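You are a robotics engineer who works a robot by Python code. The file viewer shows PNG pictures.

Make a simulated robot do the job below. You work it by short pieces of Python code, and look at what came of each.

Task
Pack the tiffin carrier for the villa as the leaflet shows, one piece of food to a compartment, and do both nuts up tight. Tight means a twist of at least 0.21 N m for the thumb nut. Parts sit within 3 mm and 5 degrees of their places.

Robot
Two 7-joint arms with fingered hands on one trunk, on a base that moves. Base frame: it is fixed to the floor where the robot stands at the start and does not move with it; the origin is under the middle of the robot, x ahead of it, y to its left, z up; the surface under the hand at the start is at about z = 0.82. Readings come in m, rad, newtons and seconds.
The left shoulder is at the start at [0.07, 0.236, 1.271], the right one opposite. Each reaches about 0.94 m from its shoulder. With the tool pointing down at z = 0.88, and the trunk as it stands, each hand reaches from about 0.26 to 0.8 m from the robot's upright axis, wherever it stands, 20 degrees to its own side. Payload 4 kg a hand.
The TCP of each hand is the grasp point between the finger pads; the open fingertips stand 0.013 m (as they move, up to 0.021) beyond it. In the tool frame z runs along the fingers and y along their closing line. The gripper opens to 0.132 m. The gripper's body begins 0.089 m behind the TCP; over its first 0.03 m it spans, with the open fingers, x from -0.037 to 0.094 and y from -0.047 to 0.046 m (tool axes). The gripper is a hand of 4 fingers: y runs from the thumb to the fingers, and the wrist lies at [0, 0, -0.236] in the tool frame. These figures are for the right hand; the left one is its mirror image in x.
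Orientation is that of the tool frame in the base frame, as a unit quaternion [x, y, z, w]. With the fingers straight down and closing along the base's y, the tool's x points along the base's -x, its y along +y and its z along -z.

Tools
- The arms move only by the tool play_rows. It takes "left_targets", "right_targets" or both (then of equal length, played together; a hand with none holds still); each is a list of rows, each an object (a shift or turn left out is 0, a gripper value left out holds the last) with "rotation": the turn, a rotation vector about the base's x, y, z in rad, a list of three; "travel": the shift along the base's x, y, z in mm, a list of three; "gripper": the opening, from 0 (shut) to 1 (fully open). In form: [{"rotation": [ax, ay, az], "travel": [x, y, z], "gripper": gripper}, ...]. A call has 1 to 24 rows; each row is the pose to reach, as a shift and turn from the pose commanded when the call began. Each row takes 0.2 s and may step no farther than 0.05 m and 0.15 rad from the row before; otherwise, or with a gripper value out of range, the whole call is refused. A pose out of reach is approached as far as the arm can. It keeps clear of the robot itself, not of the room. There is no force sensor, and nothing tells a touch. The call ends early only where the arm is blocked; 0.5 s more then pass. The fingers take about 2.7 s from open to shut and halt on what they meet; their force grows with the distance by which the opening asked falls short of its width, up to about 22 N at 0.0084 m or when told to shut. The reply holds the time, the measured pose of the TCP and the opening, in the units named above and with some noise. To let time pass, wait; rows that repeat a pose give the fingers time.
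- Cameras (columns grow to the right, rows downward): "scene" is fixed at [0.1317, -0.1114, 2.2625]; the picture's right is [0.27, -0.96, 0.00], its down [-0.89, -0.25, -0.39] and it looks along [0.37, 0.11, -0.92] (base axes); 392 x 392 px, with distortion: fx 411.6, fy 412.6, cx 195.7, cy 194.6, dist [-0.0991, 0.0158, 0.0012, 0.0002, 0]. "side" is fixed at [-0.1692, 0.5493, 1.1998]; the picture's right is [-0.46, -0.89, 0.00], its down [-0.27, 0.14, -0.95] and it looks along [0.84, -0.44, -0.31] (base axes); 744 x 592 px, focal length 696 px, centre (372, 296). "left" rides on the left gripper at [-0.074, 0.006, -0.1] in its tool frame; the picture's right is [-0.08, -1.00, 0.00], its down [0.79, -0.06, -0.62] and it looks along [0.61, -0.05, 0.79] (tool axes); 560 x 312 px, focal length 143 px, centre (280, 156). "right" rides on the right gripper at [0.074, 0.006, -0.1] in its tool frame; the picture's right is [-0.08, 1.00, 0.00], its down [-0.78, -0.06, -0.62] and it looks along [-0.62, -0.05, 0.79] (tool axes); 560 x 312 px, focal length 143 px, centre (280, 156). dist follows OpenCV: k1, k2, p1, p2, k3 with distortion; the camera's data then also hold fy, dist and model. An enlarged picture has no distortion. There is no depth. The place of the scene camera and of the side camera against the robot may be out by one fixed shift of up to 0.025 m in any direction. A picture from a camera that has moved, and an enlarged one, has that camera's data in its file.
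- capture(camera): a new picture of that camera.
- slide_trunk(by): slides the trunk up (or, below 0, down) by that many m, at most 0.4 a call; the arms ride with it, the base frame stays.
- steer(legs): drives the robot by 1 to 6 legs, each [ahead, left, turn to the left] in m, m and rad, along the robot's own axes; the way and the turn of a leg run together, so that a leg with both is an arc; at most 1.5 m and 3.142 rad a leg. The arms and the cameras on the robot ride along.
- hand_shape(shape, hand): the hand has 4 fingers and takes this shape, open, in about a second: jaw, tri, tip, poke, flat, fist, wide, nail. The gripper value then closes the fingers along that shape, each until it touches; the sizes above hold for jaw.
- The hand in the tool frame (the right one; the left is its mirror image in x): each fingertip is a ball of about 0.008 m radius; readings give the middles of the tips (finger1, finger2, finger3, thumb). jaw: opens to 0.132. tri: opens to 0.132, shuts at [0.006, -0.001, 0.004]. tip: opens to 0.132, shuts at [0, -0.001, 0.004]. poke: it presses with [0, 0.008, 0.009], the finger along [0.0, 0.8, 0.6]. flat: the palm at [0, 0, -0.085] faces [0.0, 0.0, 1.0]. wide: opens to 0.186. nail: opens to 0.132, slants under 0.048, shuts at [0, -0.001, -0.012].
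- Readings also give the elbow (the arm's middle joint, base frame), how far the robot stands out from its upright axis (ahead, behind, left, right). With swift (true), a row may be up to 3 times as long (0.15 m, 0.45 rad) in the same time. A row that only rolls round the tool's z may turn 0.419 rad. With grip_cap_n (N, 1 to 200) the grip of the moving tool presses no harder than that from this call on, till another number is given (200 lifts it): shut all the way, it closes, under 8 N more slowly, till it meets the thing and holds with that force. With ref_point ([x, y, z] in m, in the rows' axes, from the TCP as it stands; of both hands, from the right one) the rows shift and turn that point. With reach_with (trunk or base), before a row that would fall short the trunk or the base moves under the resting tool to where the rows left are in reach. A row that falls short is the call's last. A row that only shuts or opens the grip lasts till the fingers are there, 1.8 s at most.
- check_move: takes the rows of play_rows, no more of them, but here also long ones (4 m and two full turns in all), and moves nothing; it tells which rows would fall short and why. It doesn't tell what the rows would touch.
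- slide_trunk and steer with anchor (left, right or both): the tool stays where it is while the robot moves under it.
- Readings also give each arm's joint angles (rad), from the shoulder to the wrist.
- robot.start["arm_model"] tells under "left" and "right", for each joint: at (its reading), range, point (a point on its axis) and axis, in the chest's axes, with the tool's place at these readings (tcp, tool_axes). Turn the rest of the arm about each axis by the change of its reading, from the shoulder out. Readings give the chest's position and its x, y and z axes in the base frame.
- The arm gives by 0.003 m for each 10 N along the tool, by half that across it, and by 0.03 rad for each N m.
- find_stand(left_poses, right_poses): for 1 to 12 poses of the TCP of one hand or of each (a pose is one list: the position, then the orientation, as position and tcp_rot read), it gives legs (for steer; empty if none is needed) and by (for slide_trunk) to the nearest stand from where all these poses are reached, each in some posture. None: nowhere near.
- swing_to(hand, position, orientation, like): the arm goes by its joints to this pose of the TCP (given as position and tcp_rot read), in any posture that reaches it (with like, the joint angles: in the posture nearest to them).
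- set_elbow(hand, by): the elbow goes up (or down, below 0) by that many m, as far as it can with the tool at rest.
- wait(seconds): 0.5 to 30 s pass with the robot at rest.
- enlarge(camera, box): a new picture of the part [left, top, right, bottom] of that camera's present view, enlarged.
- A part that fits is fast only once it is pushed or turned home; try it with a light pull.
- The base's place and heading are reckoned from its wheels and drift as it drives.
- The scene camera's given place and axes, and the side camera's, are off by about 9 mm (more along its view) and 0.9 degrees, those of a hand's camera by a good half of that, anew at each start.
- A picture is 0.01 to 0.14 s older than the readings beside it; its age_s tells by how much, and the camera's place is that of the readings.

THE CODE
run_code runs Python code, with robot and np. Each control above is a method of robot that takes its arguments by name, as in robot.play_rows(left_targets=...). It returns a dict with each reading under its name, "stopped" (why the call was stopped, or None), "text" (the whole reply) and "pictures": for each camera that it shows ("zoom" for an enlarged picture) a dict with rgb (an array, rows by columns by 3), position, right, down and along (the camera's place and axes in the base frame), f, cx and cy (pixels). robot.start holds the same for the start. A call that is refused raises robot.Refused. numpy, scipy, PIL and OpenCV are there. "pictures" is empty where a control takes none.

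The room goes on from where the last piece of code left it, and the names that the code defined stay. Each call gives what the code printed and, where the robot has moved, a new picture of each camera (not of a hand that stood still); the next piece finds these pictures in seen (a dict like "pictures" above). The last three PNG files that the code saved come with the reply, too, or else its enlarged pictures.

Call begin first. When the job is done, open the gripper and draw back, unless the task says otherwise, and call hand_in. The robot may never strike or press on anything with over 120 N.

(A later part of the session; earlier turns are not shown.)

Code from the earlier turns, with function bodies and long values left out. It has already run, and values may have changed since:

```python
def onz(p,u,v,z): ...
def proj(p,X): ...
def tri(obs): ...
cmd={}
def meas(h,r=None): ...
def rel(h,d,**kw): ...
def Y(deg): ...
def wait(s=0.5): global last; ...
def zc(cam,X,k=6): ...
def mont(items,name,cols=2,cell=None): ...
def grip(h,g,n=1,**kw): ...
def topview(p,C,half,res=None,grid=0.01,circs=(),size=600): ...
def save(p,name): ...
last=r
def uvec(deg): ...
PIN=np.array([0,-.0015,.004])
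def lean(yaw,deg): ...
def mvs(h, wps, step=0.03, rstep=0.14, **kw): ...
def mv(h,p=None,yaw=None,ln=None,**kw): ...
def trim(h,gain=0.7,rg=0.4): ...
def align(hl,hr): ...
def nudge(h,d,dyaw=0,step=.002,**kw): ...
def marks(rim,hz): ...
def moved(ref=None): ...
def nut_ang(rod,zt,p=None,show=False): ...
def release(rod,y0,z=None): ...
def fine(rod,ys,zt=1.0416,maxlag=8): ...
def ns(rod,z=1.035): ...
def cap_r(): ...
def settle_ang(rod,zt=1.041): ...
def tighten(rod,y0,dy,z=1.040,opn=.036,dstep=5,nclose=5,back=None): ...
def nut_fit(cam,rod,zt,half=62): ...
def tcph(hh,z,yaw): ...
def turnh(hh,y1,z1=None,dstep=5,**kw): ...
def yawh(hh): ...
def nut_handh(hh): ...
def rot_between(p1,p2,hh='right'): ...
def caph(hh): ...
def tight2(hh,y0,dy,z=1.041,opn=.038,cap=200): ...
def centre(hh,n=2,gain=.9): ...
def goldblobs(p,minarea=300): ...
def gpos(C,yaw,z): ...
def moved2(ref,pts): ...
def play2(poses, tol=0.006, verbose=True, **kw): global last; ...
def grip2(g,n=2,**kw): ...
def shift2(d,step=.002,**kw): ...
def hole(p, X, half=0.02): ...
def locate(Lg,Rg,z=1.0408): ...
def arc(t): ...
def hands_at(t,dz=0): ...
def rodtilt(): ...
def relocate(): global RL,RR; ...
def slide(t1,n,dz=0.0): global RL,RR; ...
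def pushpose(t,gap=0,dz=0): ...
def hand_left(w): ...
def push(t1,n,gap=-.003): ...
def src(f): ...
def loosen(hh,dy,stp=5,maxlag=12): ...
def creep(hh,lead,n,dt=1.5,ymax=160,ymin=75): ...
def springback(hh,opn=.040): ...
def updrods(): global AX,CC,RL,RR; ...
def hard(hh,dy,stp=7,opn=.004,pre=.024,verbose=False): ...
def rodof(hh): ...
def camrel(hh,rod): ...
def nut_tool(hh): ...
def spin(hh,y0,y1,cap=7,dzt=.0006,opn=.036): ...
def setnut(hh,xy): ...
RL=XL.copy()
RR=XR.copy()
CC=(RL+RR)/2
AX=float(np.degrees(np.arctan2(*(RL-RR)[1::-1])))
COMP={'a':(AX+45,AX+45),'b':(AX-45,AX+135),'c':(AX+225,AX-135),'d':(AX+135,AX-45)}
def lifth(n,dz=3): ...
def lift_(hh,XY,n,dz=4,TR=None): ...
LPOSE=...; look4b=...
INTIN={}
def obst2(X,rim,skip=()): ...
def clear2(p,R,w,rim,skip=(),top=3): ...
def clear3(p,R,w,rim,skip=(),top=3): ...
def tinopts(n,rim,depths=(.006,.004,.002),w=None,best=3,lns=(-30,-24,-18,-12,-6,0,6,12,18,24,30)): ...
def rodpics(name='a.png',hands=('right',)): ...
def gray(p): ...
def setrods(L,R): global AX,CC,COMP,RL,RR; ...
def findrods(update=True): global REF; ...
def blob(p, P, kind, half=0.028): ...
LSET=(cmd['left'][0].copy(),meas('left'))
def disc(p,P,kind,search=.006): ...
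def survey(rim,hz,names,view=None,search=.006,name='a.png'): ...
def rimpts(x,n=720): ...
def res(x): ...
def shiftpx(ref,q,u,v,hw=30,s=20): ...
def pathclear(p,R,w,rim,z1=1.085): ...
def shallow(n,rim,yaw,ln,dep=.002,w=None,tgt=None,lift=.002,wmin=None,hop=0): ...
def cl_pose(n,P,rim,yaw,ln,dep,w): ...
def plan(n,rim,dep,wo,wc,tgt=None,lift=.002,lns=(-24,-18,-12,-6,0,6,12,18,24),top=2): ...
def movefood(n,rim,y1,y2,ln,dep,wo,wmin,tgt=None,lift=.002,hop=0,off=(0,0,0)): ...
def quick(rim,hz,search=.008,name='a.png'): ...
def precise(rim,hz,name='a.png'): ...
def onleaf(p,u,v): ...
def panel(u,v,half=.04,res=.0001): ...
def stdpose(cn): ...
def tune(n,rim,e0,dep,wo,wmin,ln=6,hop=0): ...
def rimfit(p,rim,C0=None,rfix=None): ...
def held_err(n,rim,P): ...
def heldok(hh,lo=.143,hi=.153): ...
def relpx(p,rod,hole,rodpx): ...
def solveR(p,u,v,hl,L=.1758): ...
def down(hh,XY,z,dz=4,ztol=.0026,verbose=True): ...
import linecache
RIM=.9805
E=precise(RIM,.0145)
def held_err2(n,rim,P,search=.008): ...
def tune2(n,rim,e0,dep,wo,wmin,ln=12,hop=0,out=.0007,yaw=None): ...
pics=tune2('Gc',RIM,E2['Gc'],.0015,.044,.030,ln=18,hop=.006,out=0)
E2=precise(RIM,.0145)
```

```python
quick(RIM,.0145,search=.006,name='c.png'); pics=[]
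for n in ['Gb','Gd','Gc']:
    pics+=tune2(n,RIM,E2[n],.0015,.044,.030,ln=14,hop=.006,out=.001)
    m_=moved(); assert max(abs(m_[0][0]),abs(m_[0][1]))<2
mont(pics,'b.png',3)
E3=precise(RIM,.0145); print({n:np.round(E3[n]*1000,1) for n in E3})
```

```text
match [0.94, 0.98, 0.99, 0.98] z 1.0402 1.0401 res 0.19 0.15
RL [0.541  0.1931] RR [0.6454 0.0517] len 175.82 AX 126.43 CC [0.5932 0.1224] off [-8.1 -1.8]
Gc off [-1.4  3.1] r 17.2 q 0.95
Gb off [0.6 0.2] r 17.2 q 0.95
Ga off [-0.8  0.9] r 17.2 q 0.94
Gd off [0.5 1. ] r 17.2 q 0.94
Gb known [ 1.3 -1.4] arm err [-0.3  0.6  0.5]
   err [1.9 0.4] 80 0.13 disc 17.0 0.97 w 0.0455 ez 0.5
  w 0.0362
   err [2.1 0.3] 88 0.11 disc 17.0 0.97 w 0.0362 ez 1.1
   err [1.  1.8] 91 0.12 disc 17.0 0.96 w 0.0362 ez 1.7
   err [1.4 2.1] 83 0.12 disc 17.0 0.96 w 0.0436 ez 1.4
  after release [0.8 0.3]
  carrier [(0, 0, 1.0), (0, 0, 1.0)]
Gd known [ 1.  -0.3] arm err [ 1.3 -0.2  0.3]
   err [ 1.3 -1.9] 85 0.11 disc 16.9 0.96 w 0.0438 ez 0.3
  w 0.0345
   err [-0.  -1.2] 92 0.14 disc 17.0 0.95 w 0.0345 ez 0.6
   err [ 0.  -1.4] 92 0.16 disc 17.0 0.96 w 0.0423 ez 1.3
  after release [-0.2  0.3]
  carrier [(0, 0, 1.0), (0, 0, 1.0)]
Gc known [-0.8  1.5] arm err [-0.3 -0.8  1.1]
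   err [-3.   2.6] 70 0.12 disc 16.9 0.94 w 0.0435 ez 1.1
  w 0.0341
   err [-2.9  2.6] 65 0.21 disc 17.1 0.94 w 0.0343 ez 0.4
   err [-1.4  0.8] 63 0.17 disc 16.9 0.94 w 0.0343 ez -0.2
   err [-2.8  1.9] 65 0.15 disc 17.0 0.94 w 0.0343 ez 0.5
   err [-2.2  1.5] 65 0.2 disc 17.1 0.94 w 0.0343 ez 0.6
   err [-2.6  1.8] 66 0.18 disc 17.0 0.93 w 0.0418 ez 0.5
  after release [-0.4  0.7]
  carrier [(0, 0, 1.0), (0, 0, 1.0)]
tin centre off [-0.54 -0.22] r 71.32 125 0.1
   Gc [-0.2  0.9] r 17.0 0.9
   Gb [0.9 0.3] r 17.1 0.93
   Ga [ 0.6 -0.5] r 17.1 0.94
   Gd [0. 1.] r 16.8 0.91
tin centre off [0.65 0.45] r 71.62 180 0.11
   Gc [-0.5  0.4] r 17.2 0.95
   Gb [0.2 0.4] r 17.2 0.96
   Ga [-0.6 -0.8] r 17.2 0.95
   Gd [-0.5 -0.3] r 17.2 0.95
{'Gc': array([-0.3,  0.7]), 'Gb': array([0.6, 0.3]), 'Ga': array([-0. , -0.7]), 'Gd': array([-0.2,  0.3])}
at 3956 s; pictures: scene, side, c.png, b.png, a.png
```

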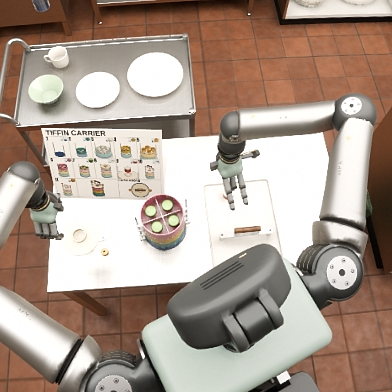

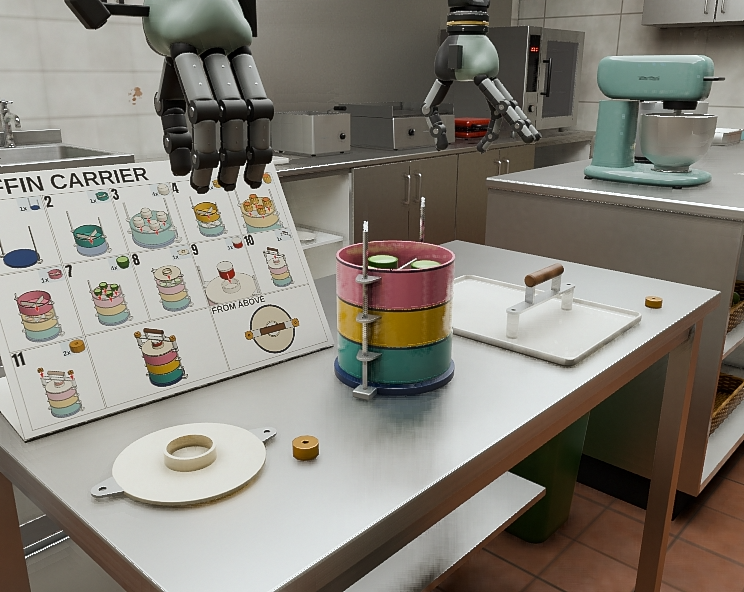

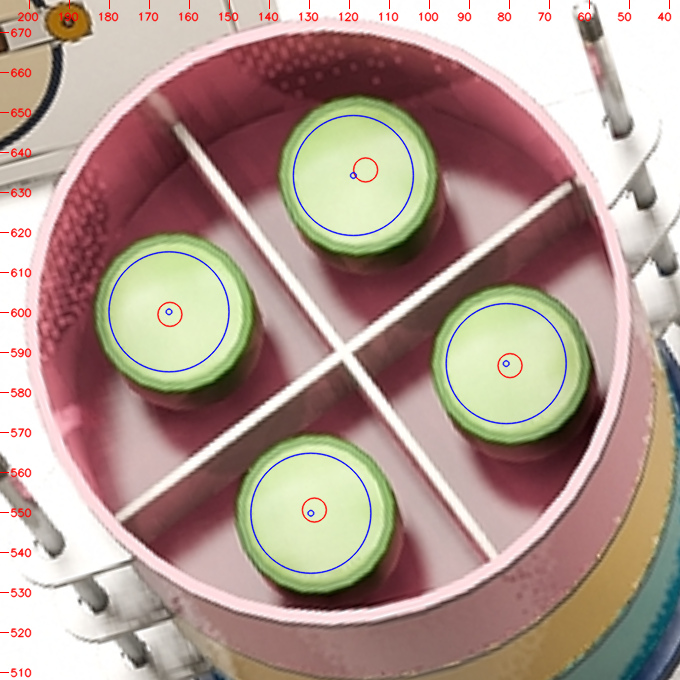

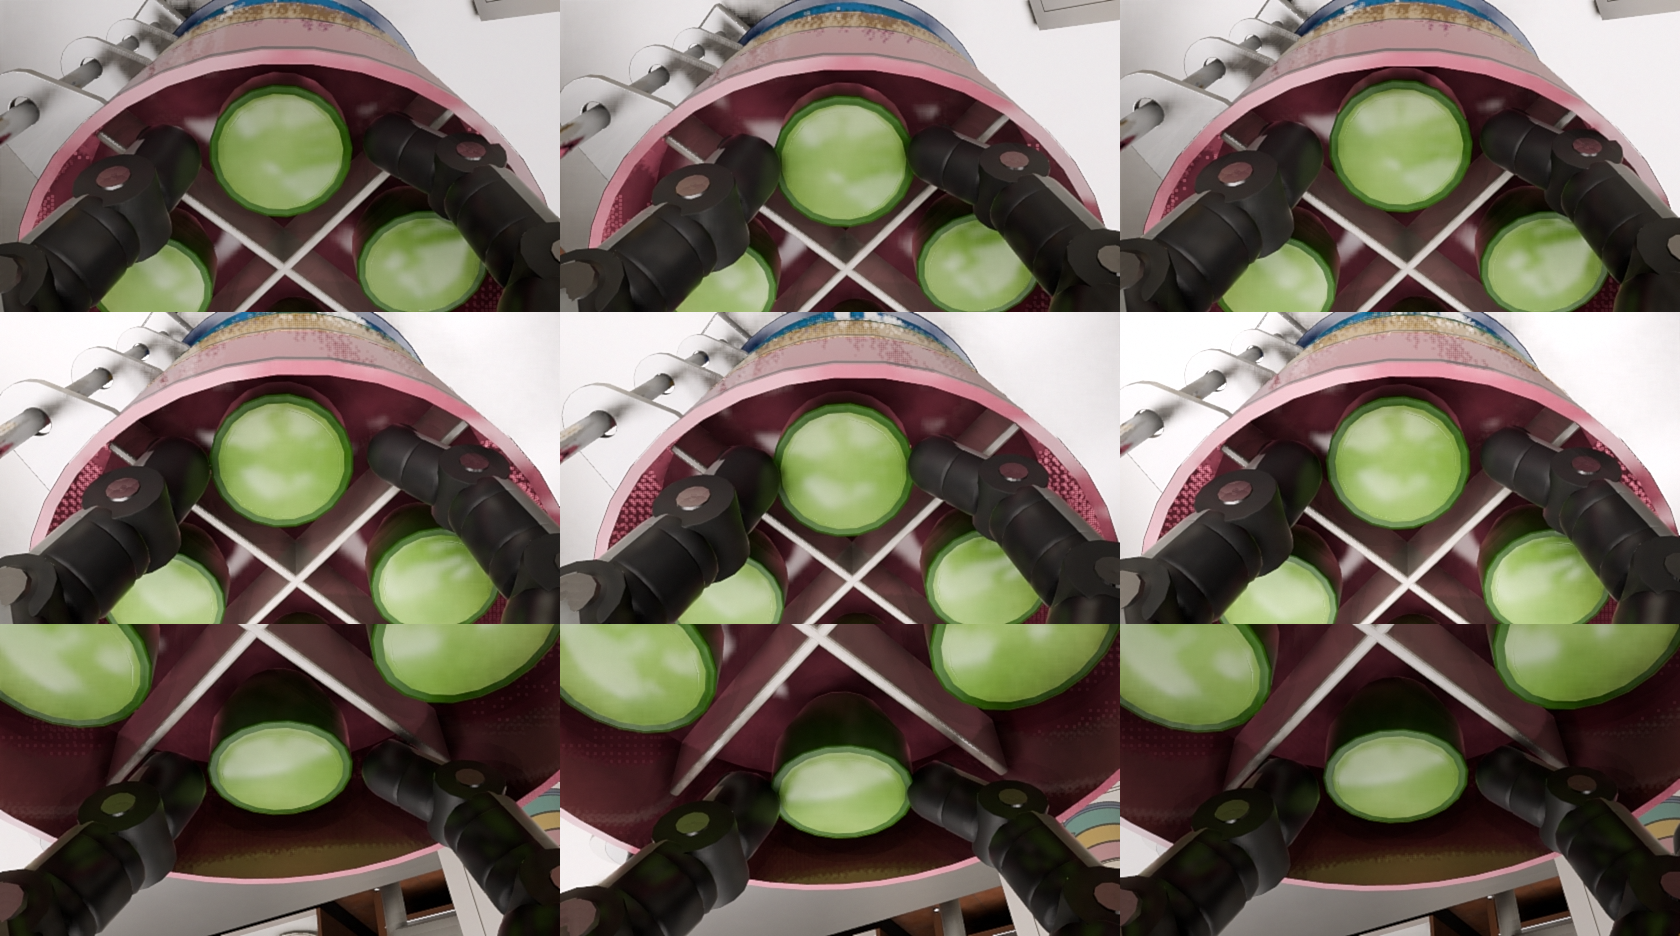

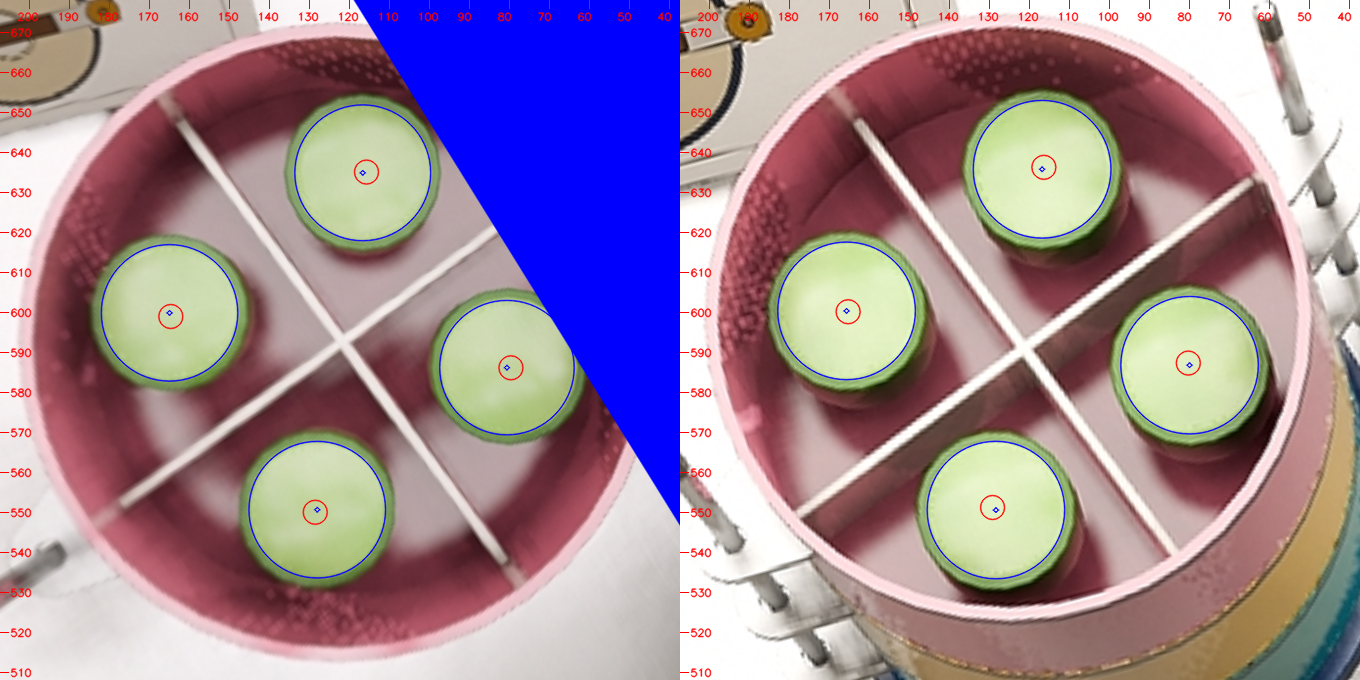

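```python
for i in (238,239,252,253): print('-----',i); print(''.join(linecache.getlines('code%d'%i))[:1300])
print(LSET[0],LSET[1][0],LPOSE[0],LPOSE[1][0])
Lc=np.array([.486,.420,.8285])
mv('left',[.486,.42,1.0],100,0,verbose=False); trim('left'); mv('left',[.486,.42,.93],step=.02); wait(.7)
p=zc('left',Lc,1.6); save(topview(p,Lc,.11,size=880,circs=[(Lc,.075),(Lc,.026),(Lc,.001)]),'a.png'); save(zc('side',Lc,3),'b.png')
```

```text
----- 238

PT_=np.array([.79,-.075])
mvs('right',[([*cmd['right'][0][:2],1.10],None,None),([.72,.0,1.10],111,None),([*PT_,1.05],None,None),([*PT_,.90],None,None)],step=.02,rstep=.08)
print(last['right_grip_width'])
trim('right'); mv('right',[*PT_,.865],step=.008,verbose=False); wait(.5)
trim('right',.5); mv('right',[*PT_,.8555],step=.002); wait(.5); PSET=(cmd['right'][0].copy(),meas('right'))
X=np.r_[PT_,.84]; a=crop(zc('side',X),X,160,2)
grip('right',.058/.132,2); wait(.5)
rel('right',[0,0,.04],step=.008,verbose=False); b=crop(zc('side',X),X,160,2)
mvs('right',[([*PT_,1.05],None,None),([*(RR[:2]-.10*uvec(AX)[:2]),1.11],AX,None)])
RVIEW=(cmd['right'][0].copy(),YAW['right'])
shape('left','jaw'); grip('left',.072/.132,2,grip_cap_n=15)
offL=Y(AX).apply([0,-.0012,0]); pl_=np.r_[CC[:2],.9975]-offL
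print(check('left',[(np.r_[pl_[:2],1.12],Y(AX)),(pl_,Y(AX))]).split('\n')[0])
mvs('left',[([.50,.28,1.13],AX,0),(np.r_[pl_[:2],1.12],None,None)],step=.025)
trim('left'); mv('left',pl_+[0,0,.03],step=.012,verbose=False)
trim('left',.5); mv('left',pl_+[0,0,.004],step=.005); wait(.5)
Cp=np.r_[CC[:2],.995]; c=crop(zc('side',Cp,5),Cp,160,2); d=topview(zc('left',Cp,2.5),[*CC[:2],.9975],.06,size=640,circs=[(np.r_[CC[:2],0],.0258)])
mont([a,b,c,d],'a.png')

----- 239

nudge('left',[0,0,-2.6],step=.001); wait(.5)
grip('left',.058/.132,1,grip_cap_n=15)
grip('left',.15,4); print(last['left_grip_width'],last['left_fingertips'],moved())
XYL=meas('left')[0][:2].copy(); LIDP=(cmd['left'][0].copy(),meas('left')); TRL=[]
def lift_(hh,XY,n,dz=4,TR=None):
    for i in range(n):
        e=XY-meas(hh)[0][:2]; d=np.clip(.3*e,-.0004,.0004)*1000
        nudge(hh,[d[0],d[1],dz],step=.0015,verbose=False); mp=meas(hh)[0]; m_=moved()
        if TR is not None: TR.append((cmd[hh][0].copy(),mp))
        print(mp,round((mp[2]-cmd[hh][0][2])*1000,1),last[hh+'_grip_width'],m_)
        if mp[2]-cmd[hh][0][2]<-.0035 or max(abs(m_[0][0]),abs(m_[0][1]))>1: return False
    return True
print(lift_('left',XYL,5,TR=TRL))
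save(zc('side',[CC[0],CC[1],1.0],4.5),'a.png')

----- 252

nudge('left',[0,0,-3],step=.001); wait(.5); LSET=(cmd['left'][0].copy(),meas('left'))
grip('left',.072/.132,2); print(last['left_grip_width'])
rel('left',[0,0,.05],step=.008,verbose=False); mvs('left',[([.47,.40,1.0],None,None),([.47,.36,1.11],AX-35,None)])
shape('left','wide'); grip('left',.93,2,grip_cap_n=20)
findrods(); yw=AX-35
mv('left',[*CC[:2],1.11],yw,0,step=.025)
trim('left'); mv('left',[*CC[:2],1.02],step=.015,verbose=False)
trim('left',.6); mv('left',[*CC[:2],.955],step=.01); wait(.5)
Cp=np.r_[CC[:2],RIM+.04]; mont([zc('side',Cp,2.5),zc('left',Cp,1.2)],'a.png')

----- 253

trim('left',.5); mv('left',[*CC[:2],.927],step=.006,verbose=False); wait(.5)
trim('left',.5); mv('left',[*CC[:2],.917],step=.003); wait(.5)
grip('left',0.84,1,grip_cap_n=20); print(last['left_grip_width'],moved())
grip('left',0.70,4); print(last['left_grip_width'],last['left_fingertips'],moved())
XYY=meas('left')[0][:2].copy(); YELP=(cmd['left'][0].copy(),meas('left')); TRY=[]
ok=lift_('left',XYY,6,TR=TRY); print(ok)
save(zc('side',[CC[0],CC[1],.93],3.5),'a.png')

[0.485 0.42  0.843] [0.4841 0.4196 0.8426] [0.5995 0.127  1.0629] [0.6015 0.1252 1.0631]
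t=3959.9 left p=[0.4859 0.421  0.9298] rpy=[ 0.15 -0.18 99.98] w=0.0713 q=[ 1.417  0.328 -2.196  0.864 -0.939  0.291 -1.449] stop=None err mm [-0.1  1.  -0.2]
at 3961 s; pictures: scene, left, side, a.png, b.png
```

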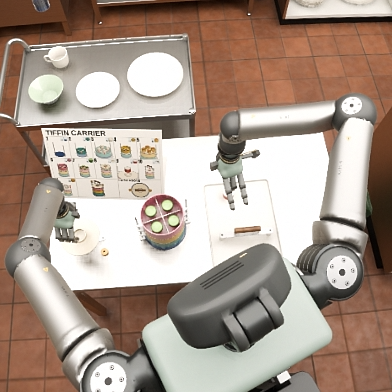

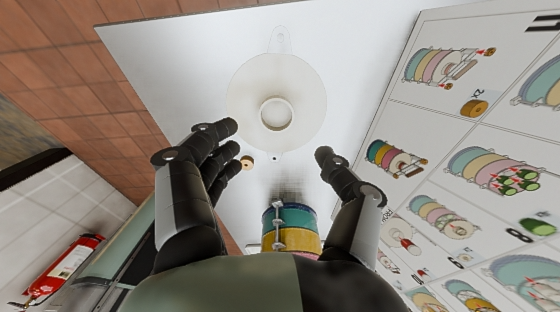

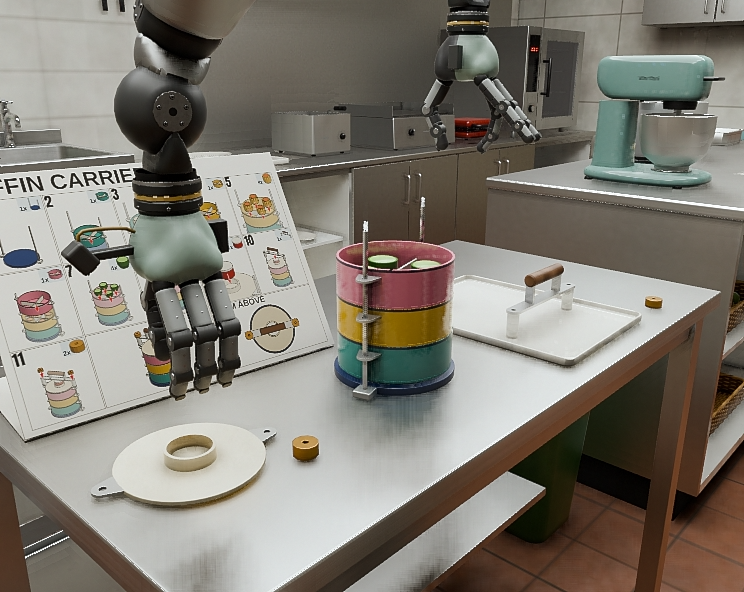

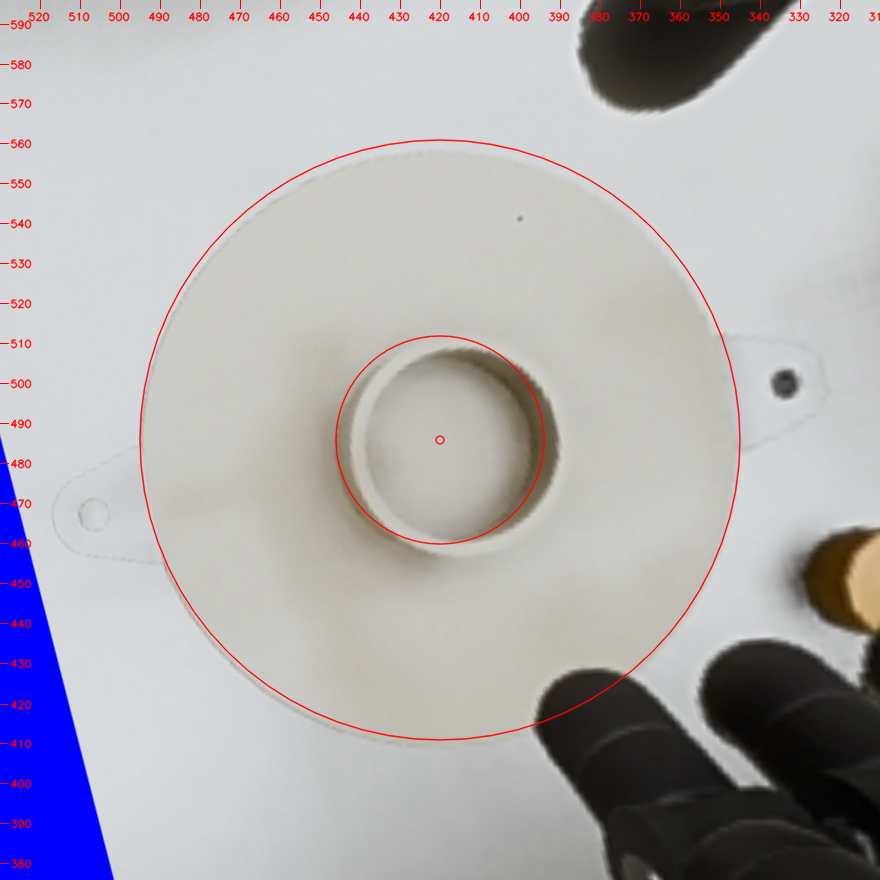

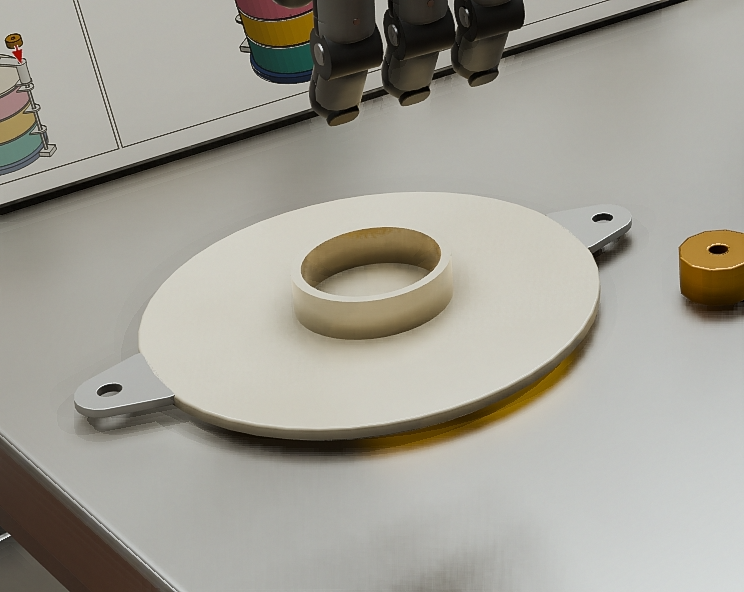

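```python
q=zc('side',Lc,3); A_=onz(q,109,389,.8283); B_=onz(q,602,217,.8283); print(A_,B_,(A_+B_)/2,np.linalg.norm(A_-B_),np.degrees(np.arctan2(*(A_-B_)[1::-1])))
LG=np.array([.4838,.4200,.8427]); yl=100.7; pl_=LG-Y(yl).apply([0,-.0012,0])
grip('left',.072/.132,1,grip_cap_n=15)
trim('left',.6); mv('left',pl_+[0,0,.025],yl,step=.012,verbose=False); wait(.5)
trim('left',.5); mv('left',pl_+[0,0,.004],step=.005); wait(.5)
trim('left',.5); mv('left',pl_,step=.001); wait(.5)
grip('left',.058/.132,1,grip_cap_n=15); grip('left',.15,4); wait(.5); print(last['left_grip_width'],last['left_fingertips'])
a=zc('side',Lc,3); la=zc('left',meas('left')[0],1.0)
rel('left',[0,0,.012],step=.002); wait(1); b=zc('side',Lc,3); lb=zc('left',meas('left')[0],1.0); print(last['left_grip_width'])
print('near',shiftpx(a,b,109,392,s=60),'far',shiftpx(a,b,602,220,s=60),'finger',shiftpx(a,b,410,320,s=60))
mont([a,b],'a.png')
```

```text
[0.4687 0.5065 0.8283] [0.502  0.3333 0.8283] [0.4853 0.4199 0.8283] 0.17631986300235117 100.86833053234525
t=3964.5 left p=[0.4838 0.4214 0.8462] rpy=[ -0.16   0.02 100.71] w=0.0713 q=[ 1.166  0.112 -2.313  0.358 -0.822  0.492 -1.515] stop=None err mm [ 1.2  1.6 -0.5]
t=3966.1 left p=[0.4838 0.4198 0.842 ] rpy=[ -0.16   0.02 100.71] w=0.0713 q=[ 1.154  0.101 -2.332  0.339 -0.808  0.51  -1.504] stop=None err mm [ 1.2  0.  -0.7]
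0.0412 [[-0.0226, 0.0241, 0.005], [-0.0009, 0.0338, 0.0047], [0.0235, 0.023, 0.004], [-0.0002, -0.0293, 0.0023]]
t=3972.6 left p=[0.4812 0.4186 0.8555] rpy=[ -0.09  -0.07 100.55] w=0.0412 q=[ 1.213  0.188 -2.213  0.511 -0.864  0.374 -1.536] stop=None err mm [-1.4 -1.2  0.8]
0.0412
near (1, -35) far (3, -32) finger (2, -34)
at 3974 s; pictures: scene, left, side, a.png
```

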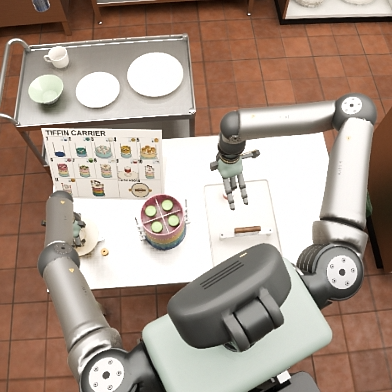

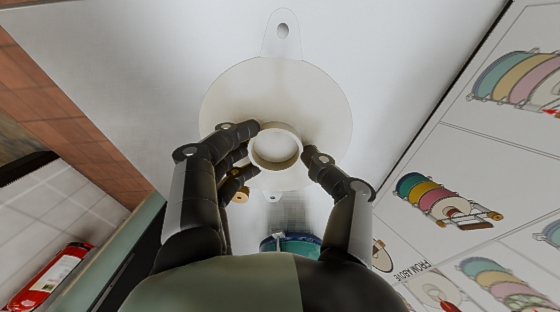

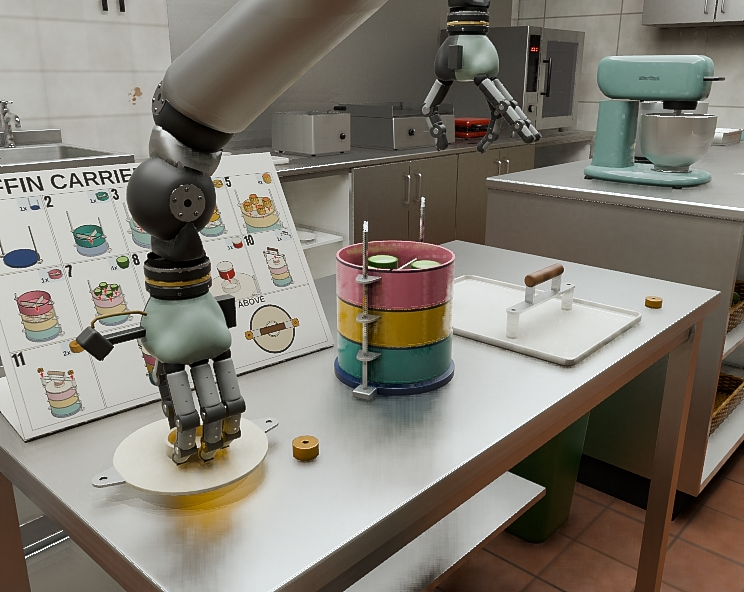

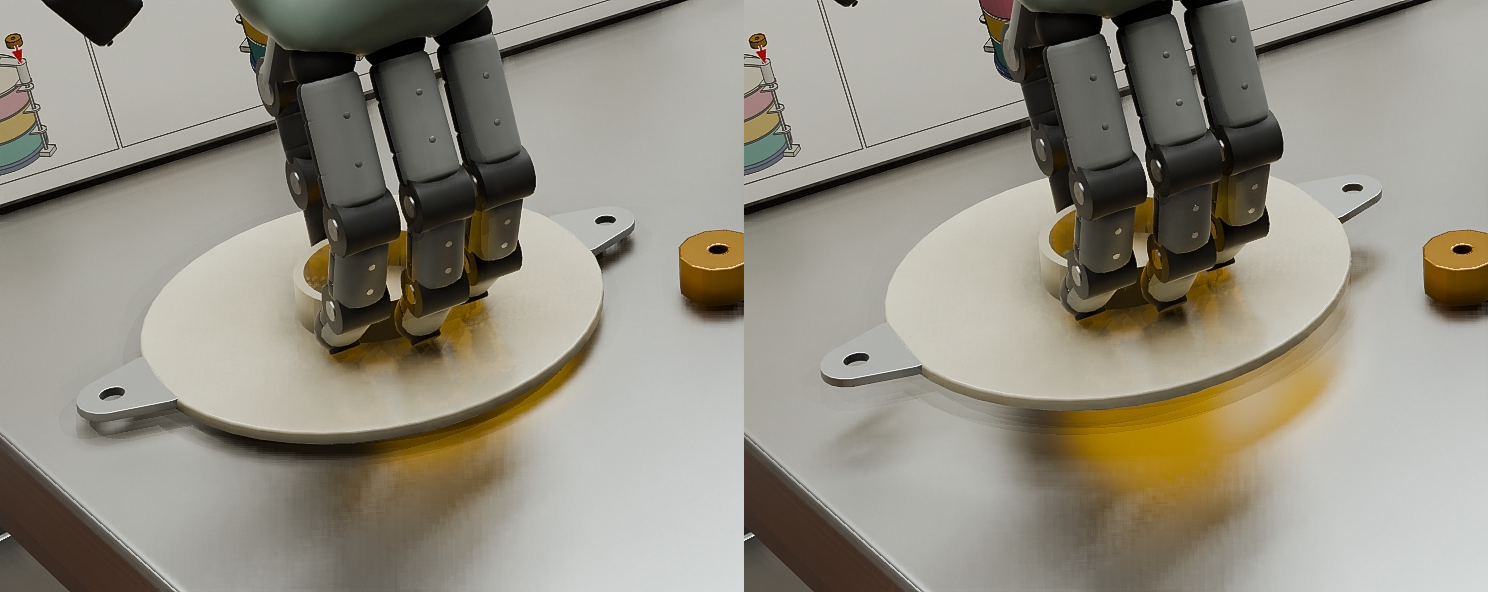

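```python
findrods()
mv('left',[*pl_[:2],.93],step=.015,verbose=False)
mvs('left',[([.47,.40,1.02],None,None),([.48,.36,1.11],AX,None)],step=.02,rstep=.06); print(last['left_grip_width'])
pl2=np.r_[CC[:2],1.11]-Y(AX).apply([0,.0002,0])
mv('left',pl2,step=.02,verbose=False)
mv('right',[*(RR[:2]-.11*uvec(AX)[:2]),1.11],AX,0,verbose=False)
trim('left'); mv('left',[*pl2[:2],1.08],step=.008,verbose=False)
trim('left',.5); mv('left',[*pl2[:2],1.062],step=.004); wait(.7); print(last['left_grip_width'])
D=look4b(1.047,'left','a.png')
```

```text
match [0.94, 0.98, 0.98, 0.98] z 1.0402 1.0401 res 0.19 0.17
RL [0.541  0.1931] RR [0.6454 0.0517] len 175.86 AX 126.44 CC [0.5932 0.1224] off [-8.  -1.8]
t=3979.1 left p=[0.4779 0.3588 1.1112] rpy=[ -0.1   -0.05 126.25] w=0.0411 q=[ 1.749  0.548 -1.995  1.457 -1.255  0.185 -0.764] stop=None err mm [-2.1 -1.2  1.2]
0.0411
t=3986.1 left p=[0.5942 0.1218 1.0609] rpy=[  0.05   0.15 126.77] w=0.0411 q=[ 1.682  0.01  -2.007  1.419 -1.155  0.171 -0.243] stop=None err mm [ 0.8 -0.7 -1.1]
0.0411
at 3987 s; pictures: scene, right, left, side, a.png
```

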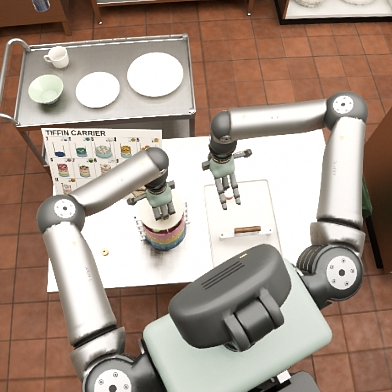

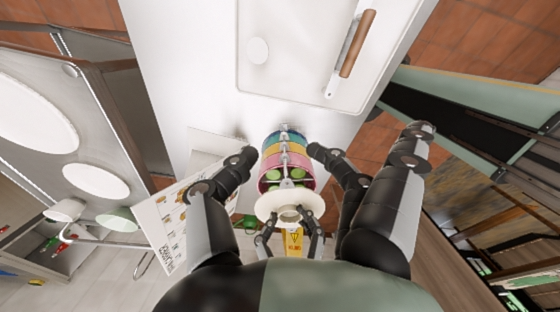

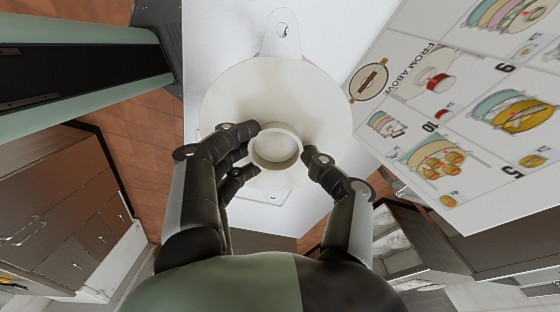

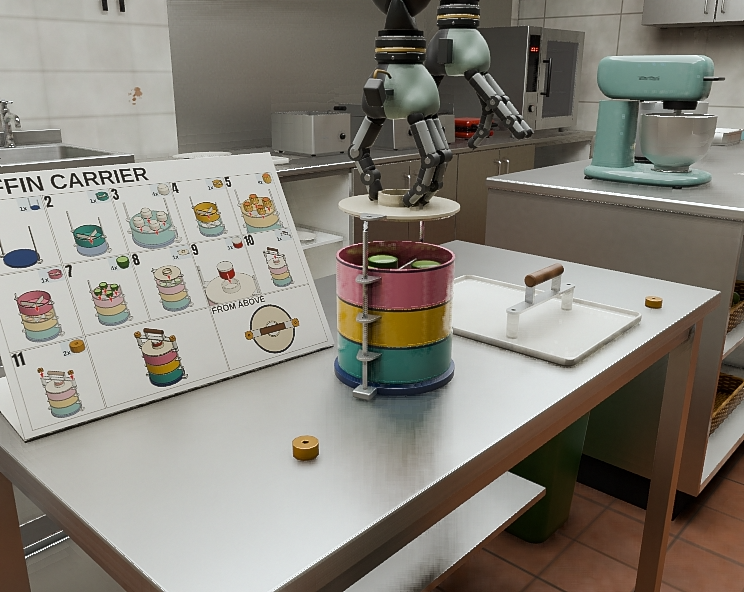

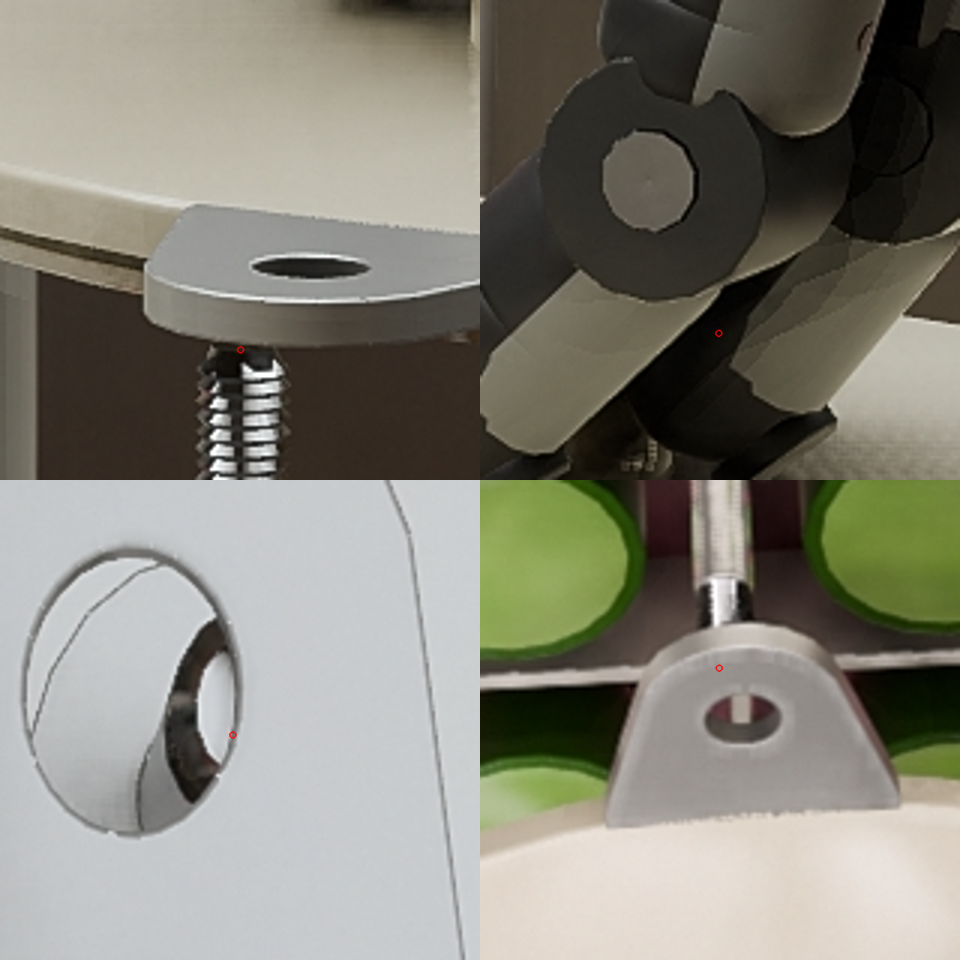

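```python
hl,e=tri([relpx(D['s'],RL,(311,267),(243,347)),relpx(D['l'],RL,(132,212),(250,232))]); print(e)
mR=proj(D['r'],RR)[0]; ob=relpx(D['r'],RR,(263,238),(247,mR[1]))
hr=solveR(*ob,hl); c1,a1=align(hl,hr)
nudge('left',[-c1[0]*1000,-c1[1]*1000,0],-a1,step=.001); wait(.7)
D=look4b(1.046,'left','a.png')
```

```text
[np.float64(9.118512768787604e-05), np.float64(9.118512768798569e-05)]
L [-3.57 -2.81  5.44] R [-1.07 -0.85  6.6 ] dist 175.8 centre [-2.32 -1.83] turn 1.03
t=3988.4 left p=[0.5959 0.1221 1.0624] rpy=[  0.21  -0.15 125.74] w=0.0411 q=[ 1.682  0.005 -2.012  1.405 -1.154  0.18  -0.269] stop=None err mm [ 0.2 -2.2  0.4]
at 3989 s; pictures: scene, side, a.png
```

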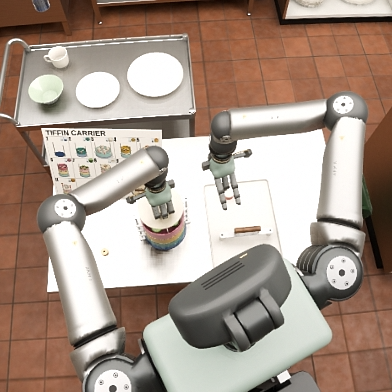

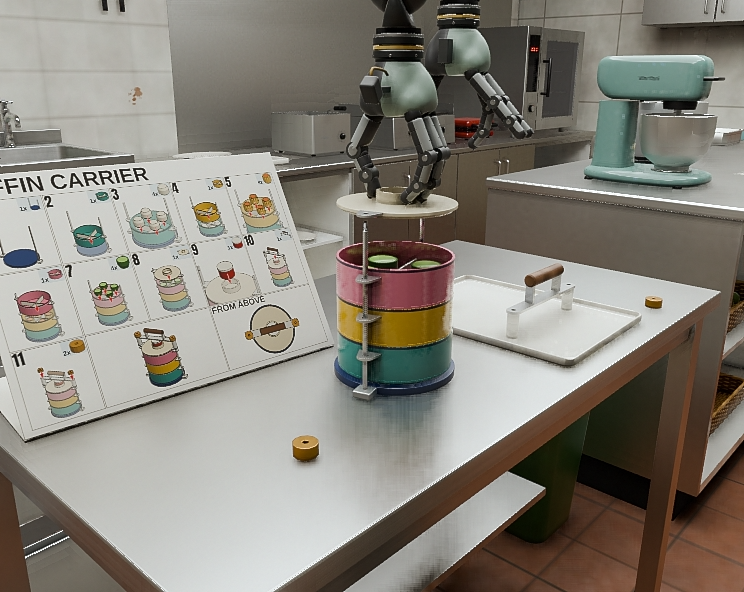

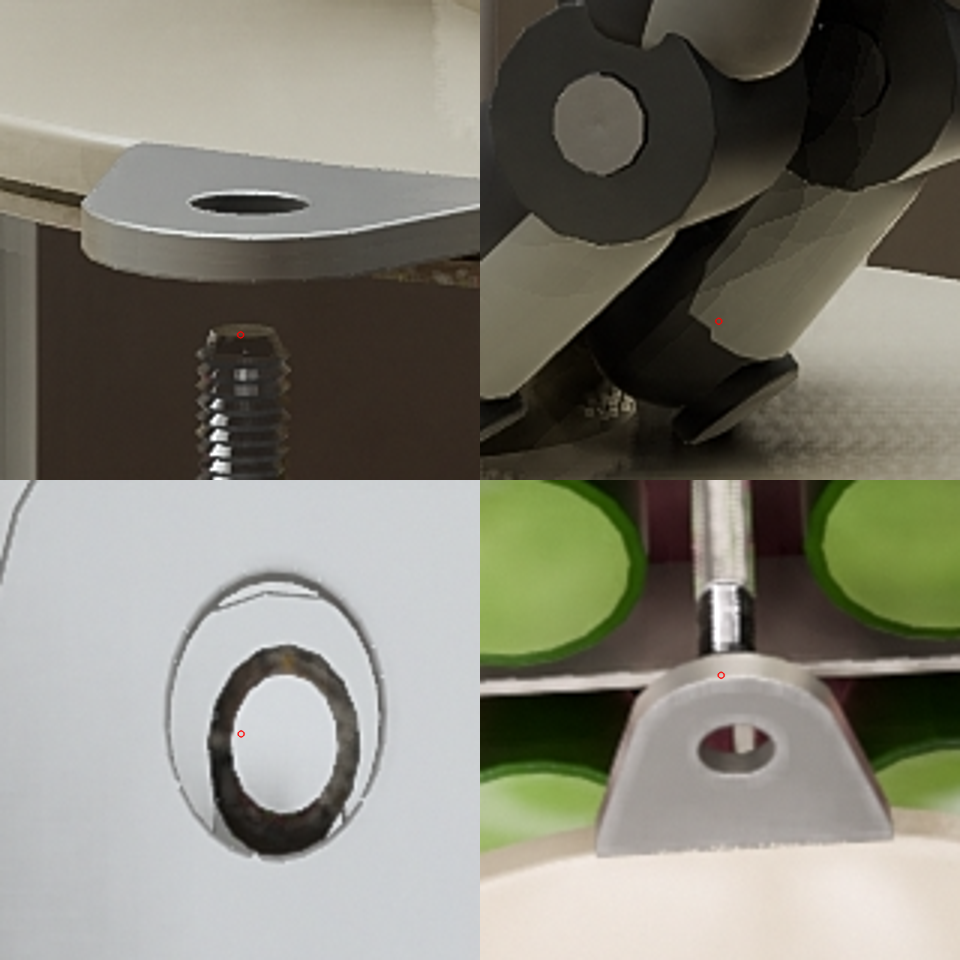

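```python
hl,e=tri([relpx(D['s'],RL,(249,203),(243,331)),relpx(D['l'],RL,(276,236),(284,262))]); print(e)
mR=proj(D['r'],RR)[0]; ob=relpx(D['r'],RR,(256,268),(247,mR[1]))
hr=solveR(*ob,hl); c1,a1=align(hl,hr)
XY=meas('left')[0][:2]-c1; print(XY)
nudge('left',[-c1[0]*500,-c1[1]*500,-2.5],-a1,step=.001); wait(.5)
nudge('left',[*np.clip((XY-meas('left')[0][:2])*400,-.4,.4),-1.5],step=.001); wait(.5)
D=look4b(1.044,'left','a.png')
```

```text
[np.float64(7.183407518544881e-05), np.float64(7.183407518548313e-05)]
L [-0.39 -0.09  8.15] R [-0.59 -0.16  9.24] dist 175.8 centre [-0.49 -0.13] turn -0.07
[0.5963 0.1227]
t=3989.8 left p=[0.5947 0.1241 1.0593] rpy=[  0.21  -0.15 125.74] w=0.0411 q=[ 1.679  0.003 -2.014  1.4   -1.152  0.18  -0.272] stop=None err mm [-1.2 -0.3 -0.2]
t=3990.8 left p=[0.5965 0.1237 1.0582] rpy=[  0.21  -0.15 125.74] w=0.0411 q=[ 1.677  0.003 -2.016  1.398 -1.15   0.178 -0.272] stop=None err mm [ 0.2 -0.3  0.2]
at 3991 s; pictures: scene, left, side, a.png
```

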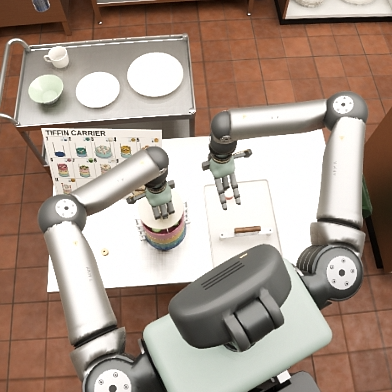

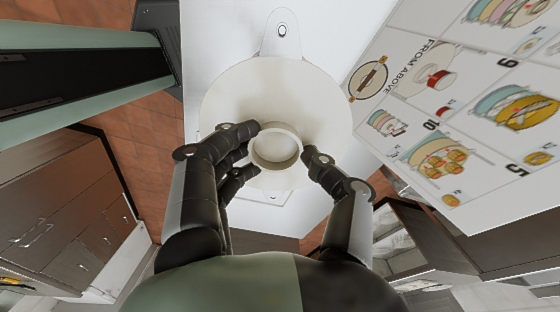

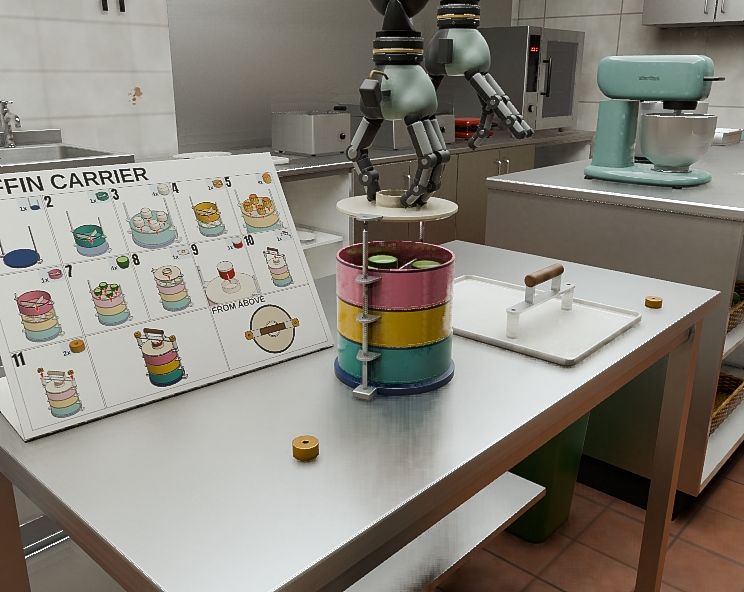

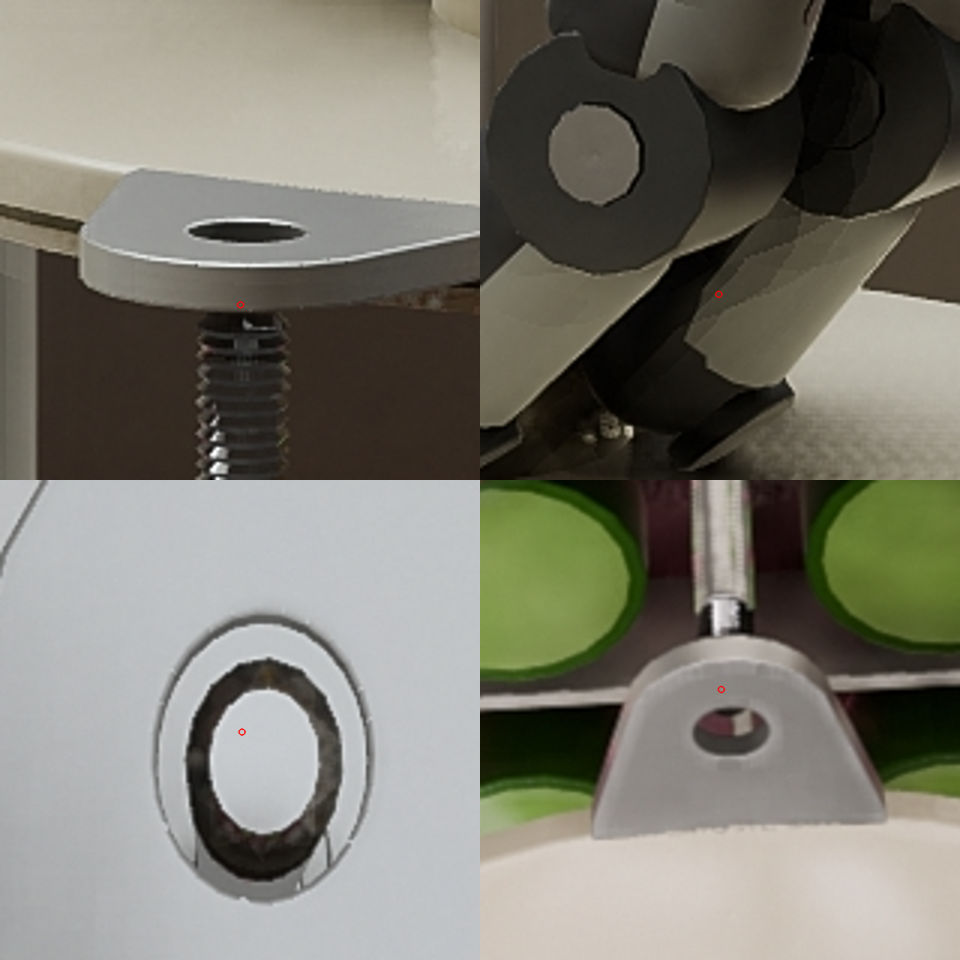

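```python
XY=np.array([.5962,.1235])
ok=down('left',XY,1.046,dz=2); wait(.5)
D=look4b(1.034,'left','a.png'); print(ok)
```

```text
[0.5968 0.1234 1.0564] 0.4 0.0411 (0, 0, 1.0)
[0.5965 0.1227 1.0542] 0.2 0.0408 (0, 0, 1.0)
[0.5947 0.1224 1.0513] -0.7 0.0406 (0, 0, 1.0)
[0.5964 0.1225 1.0508] 0.8 0.0405 (0, 0, 1.0)
[0.5959 0.1239 1.0476] -0.4 0.0405 (0, 0, 1.0)
[0.596  0.1224 1.0451] -0.9 0.0405 (0, 0, 1.0)
True
at 3996 s; pictures: scene, left, side, a.png
```

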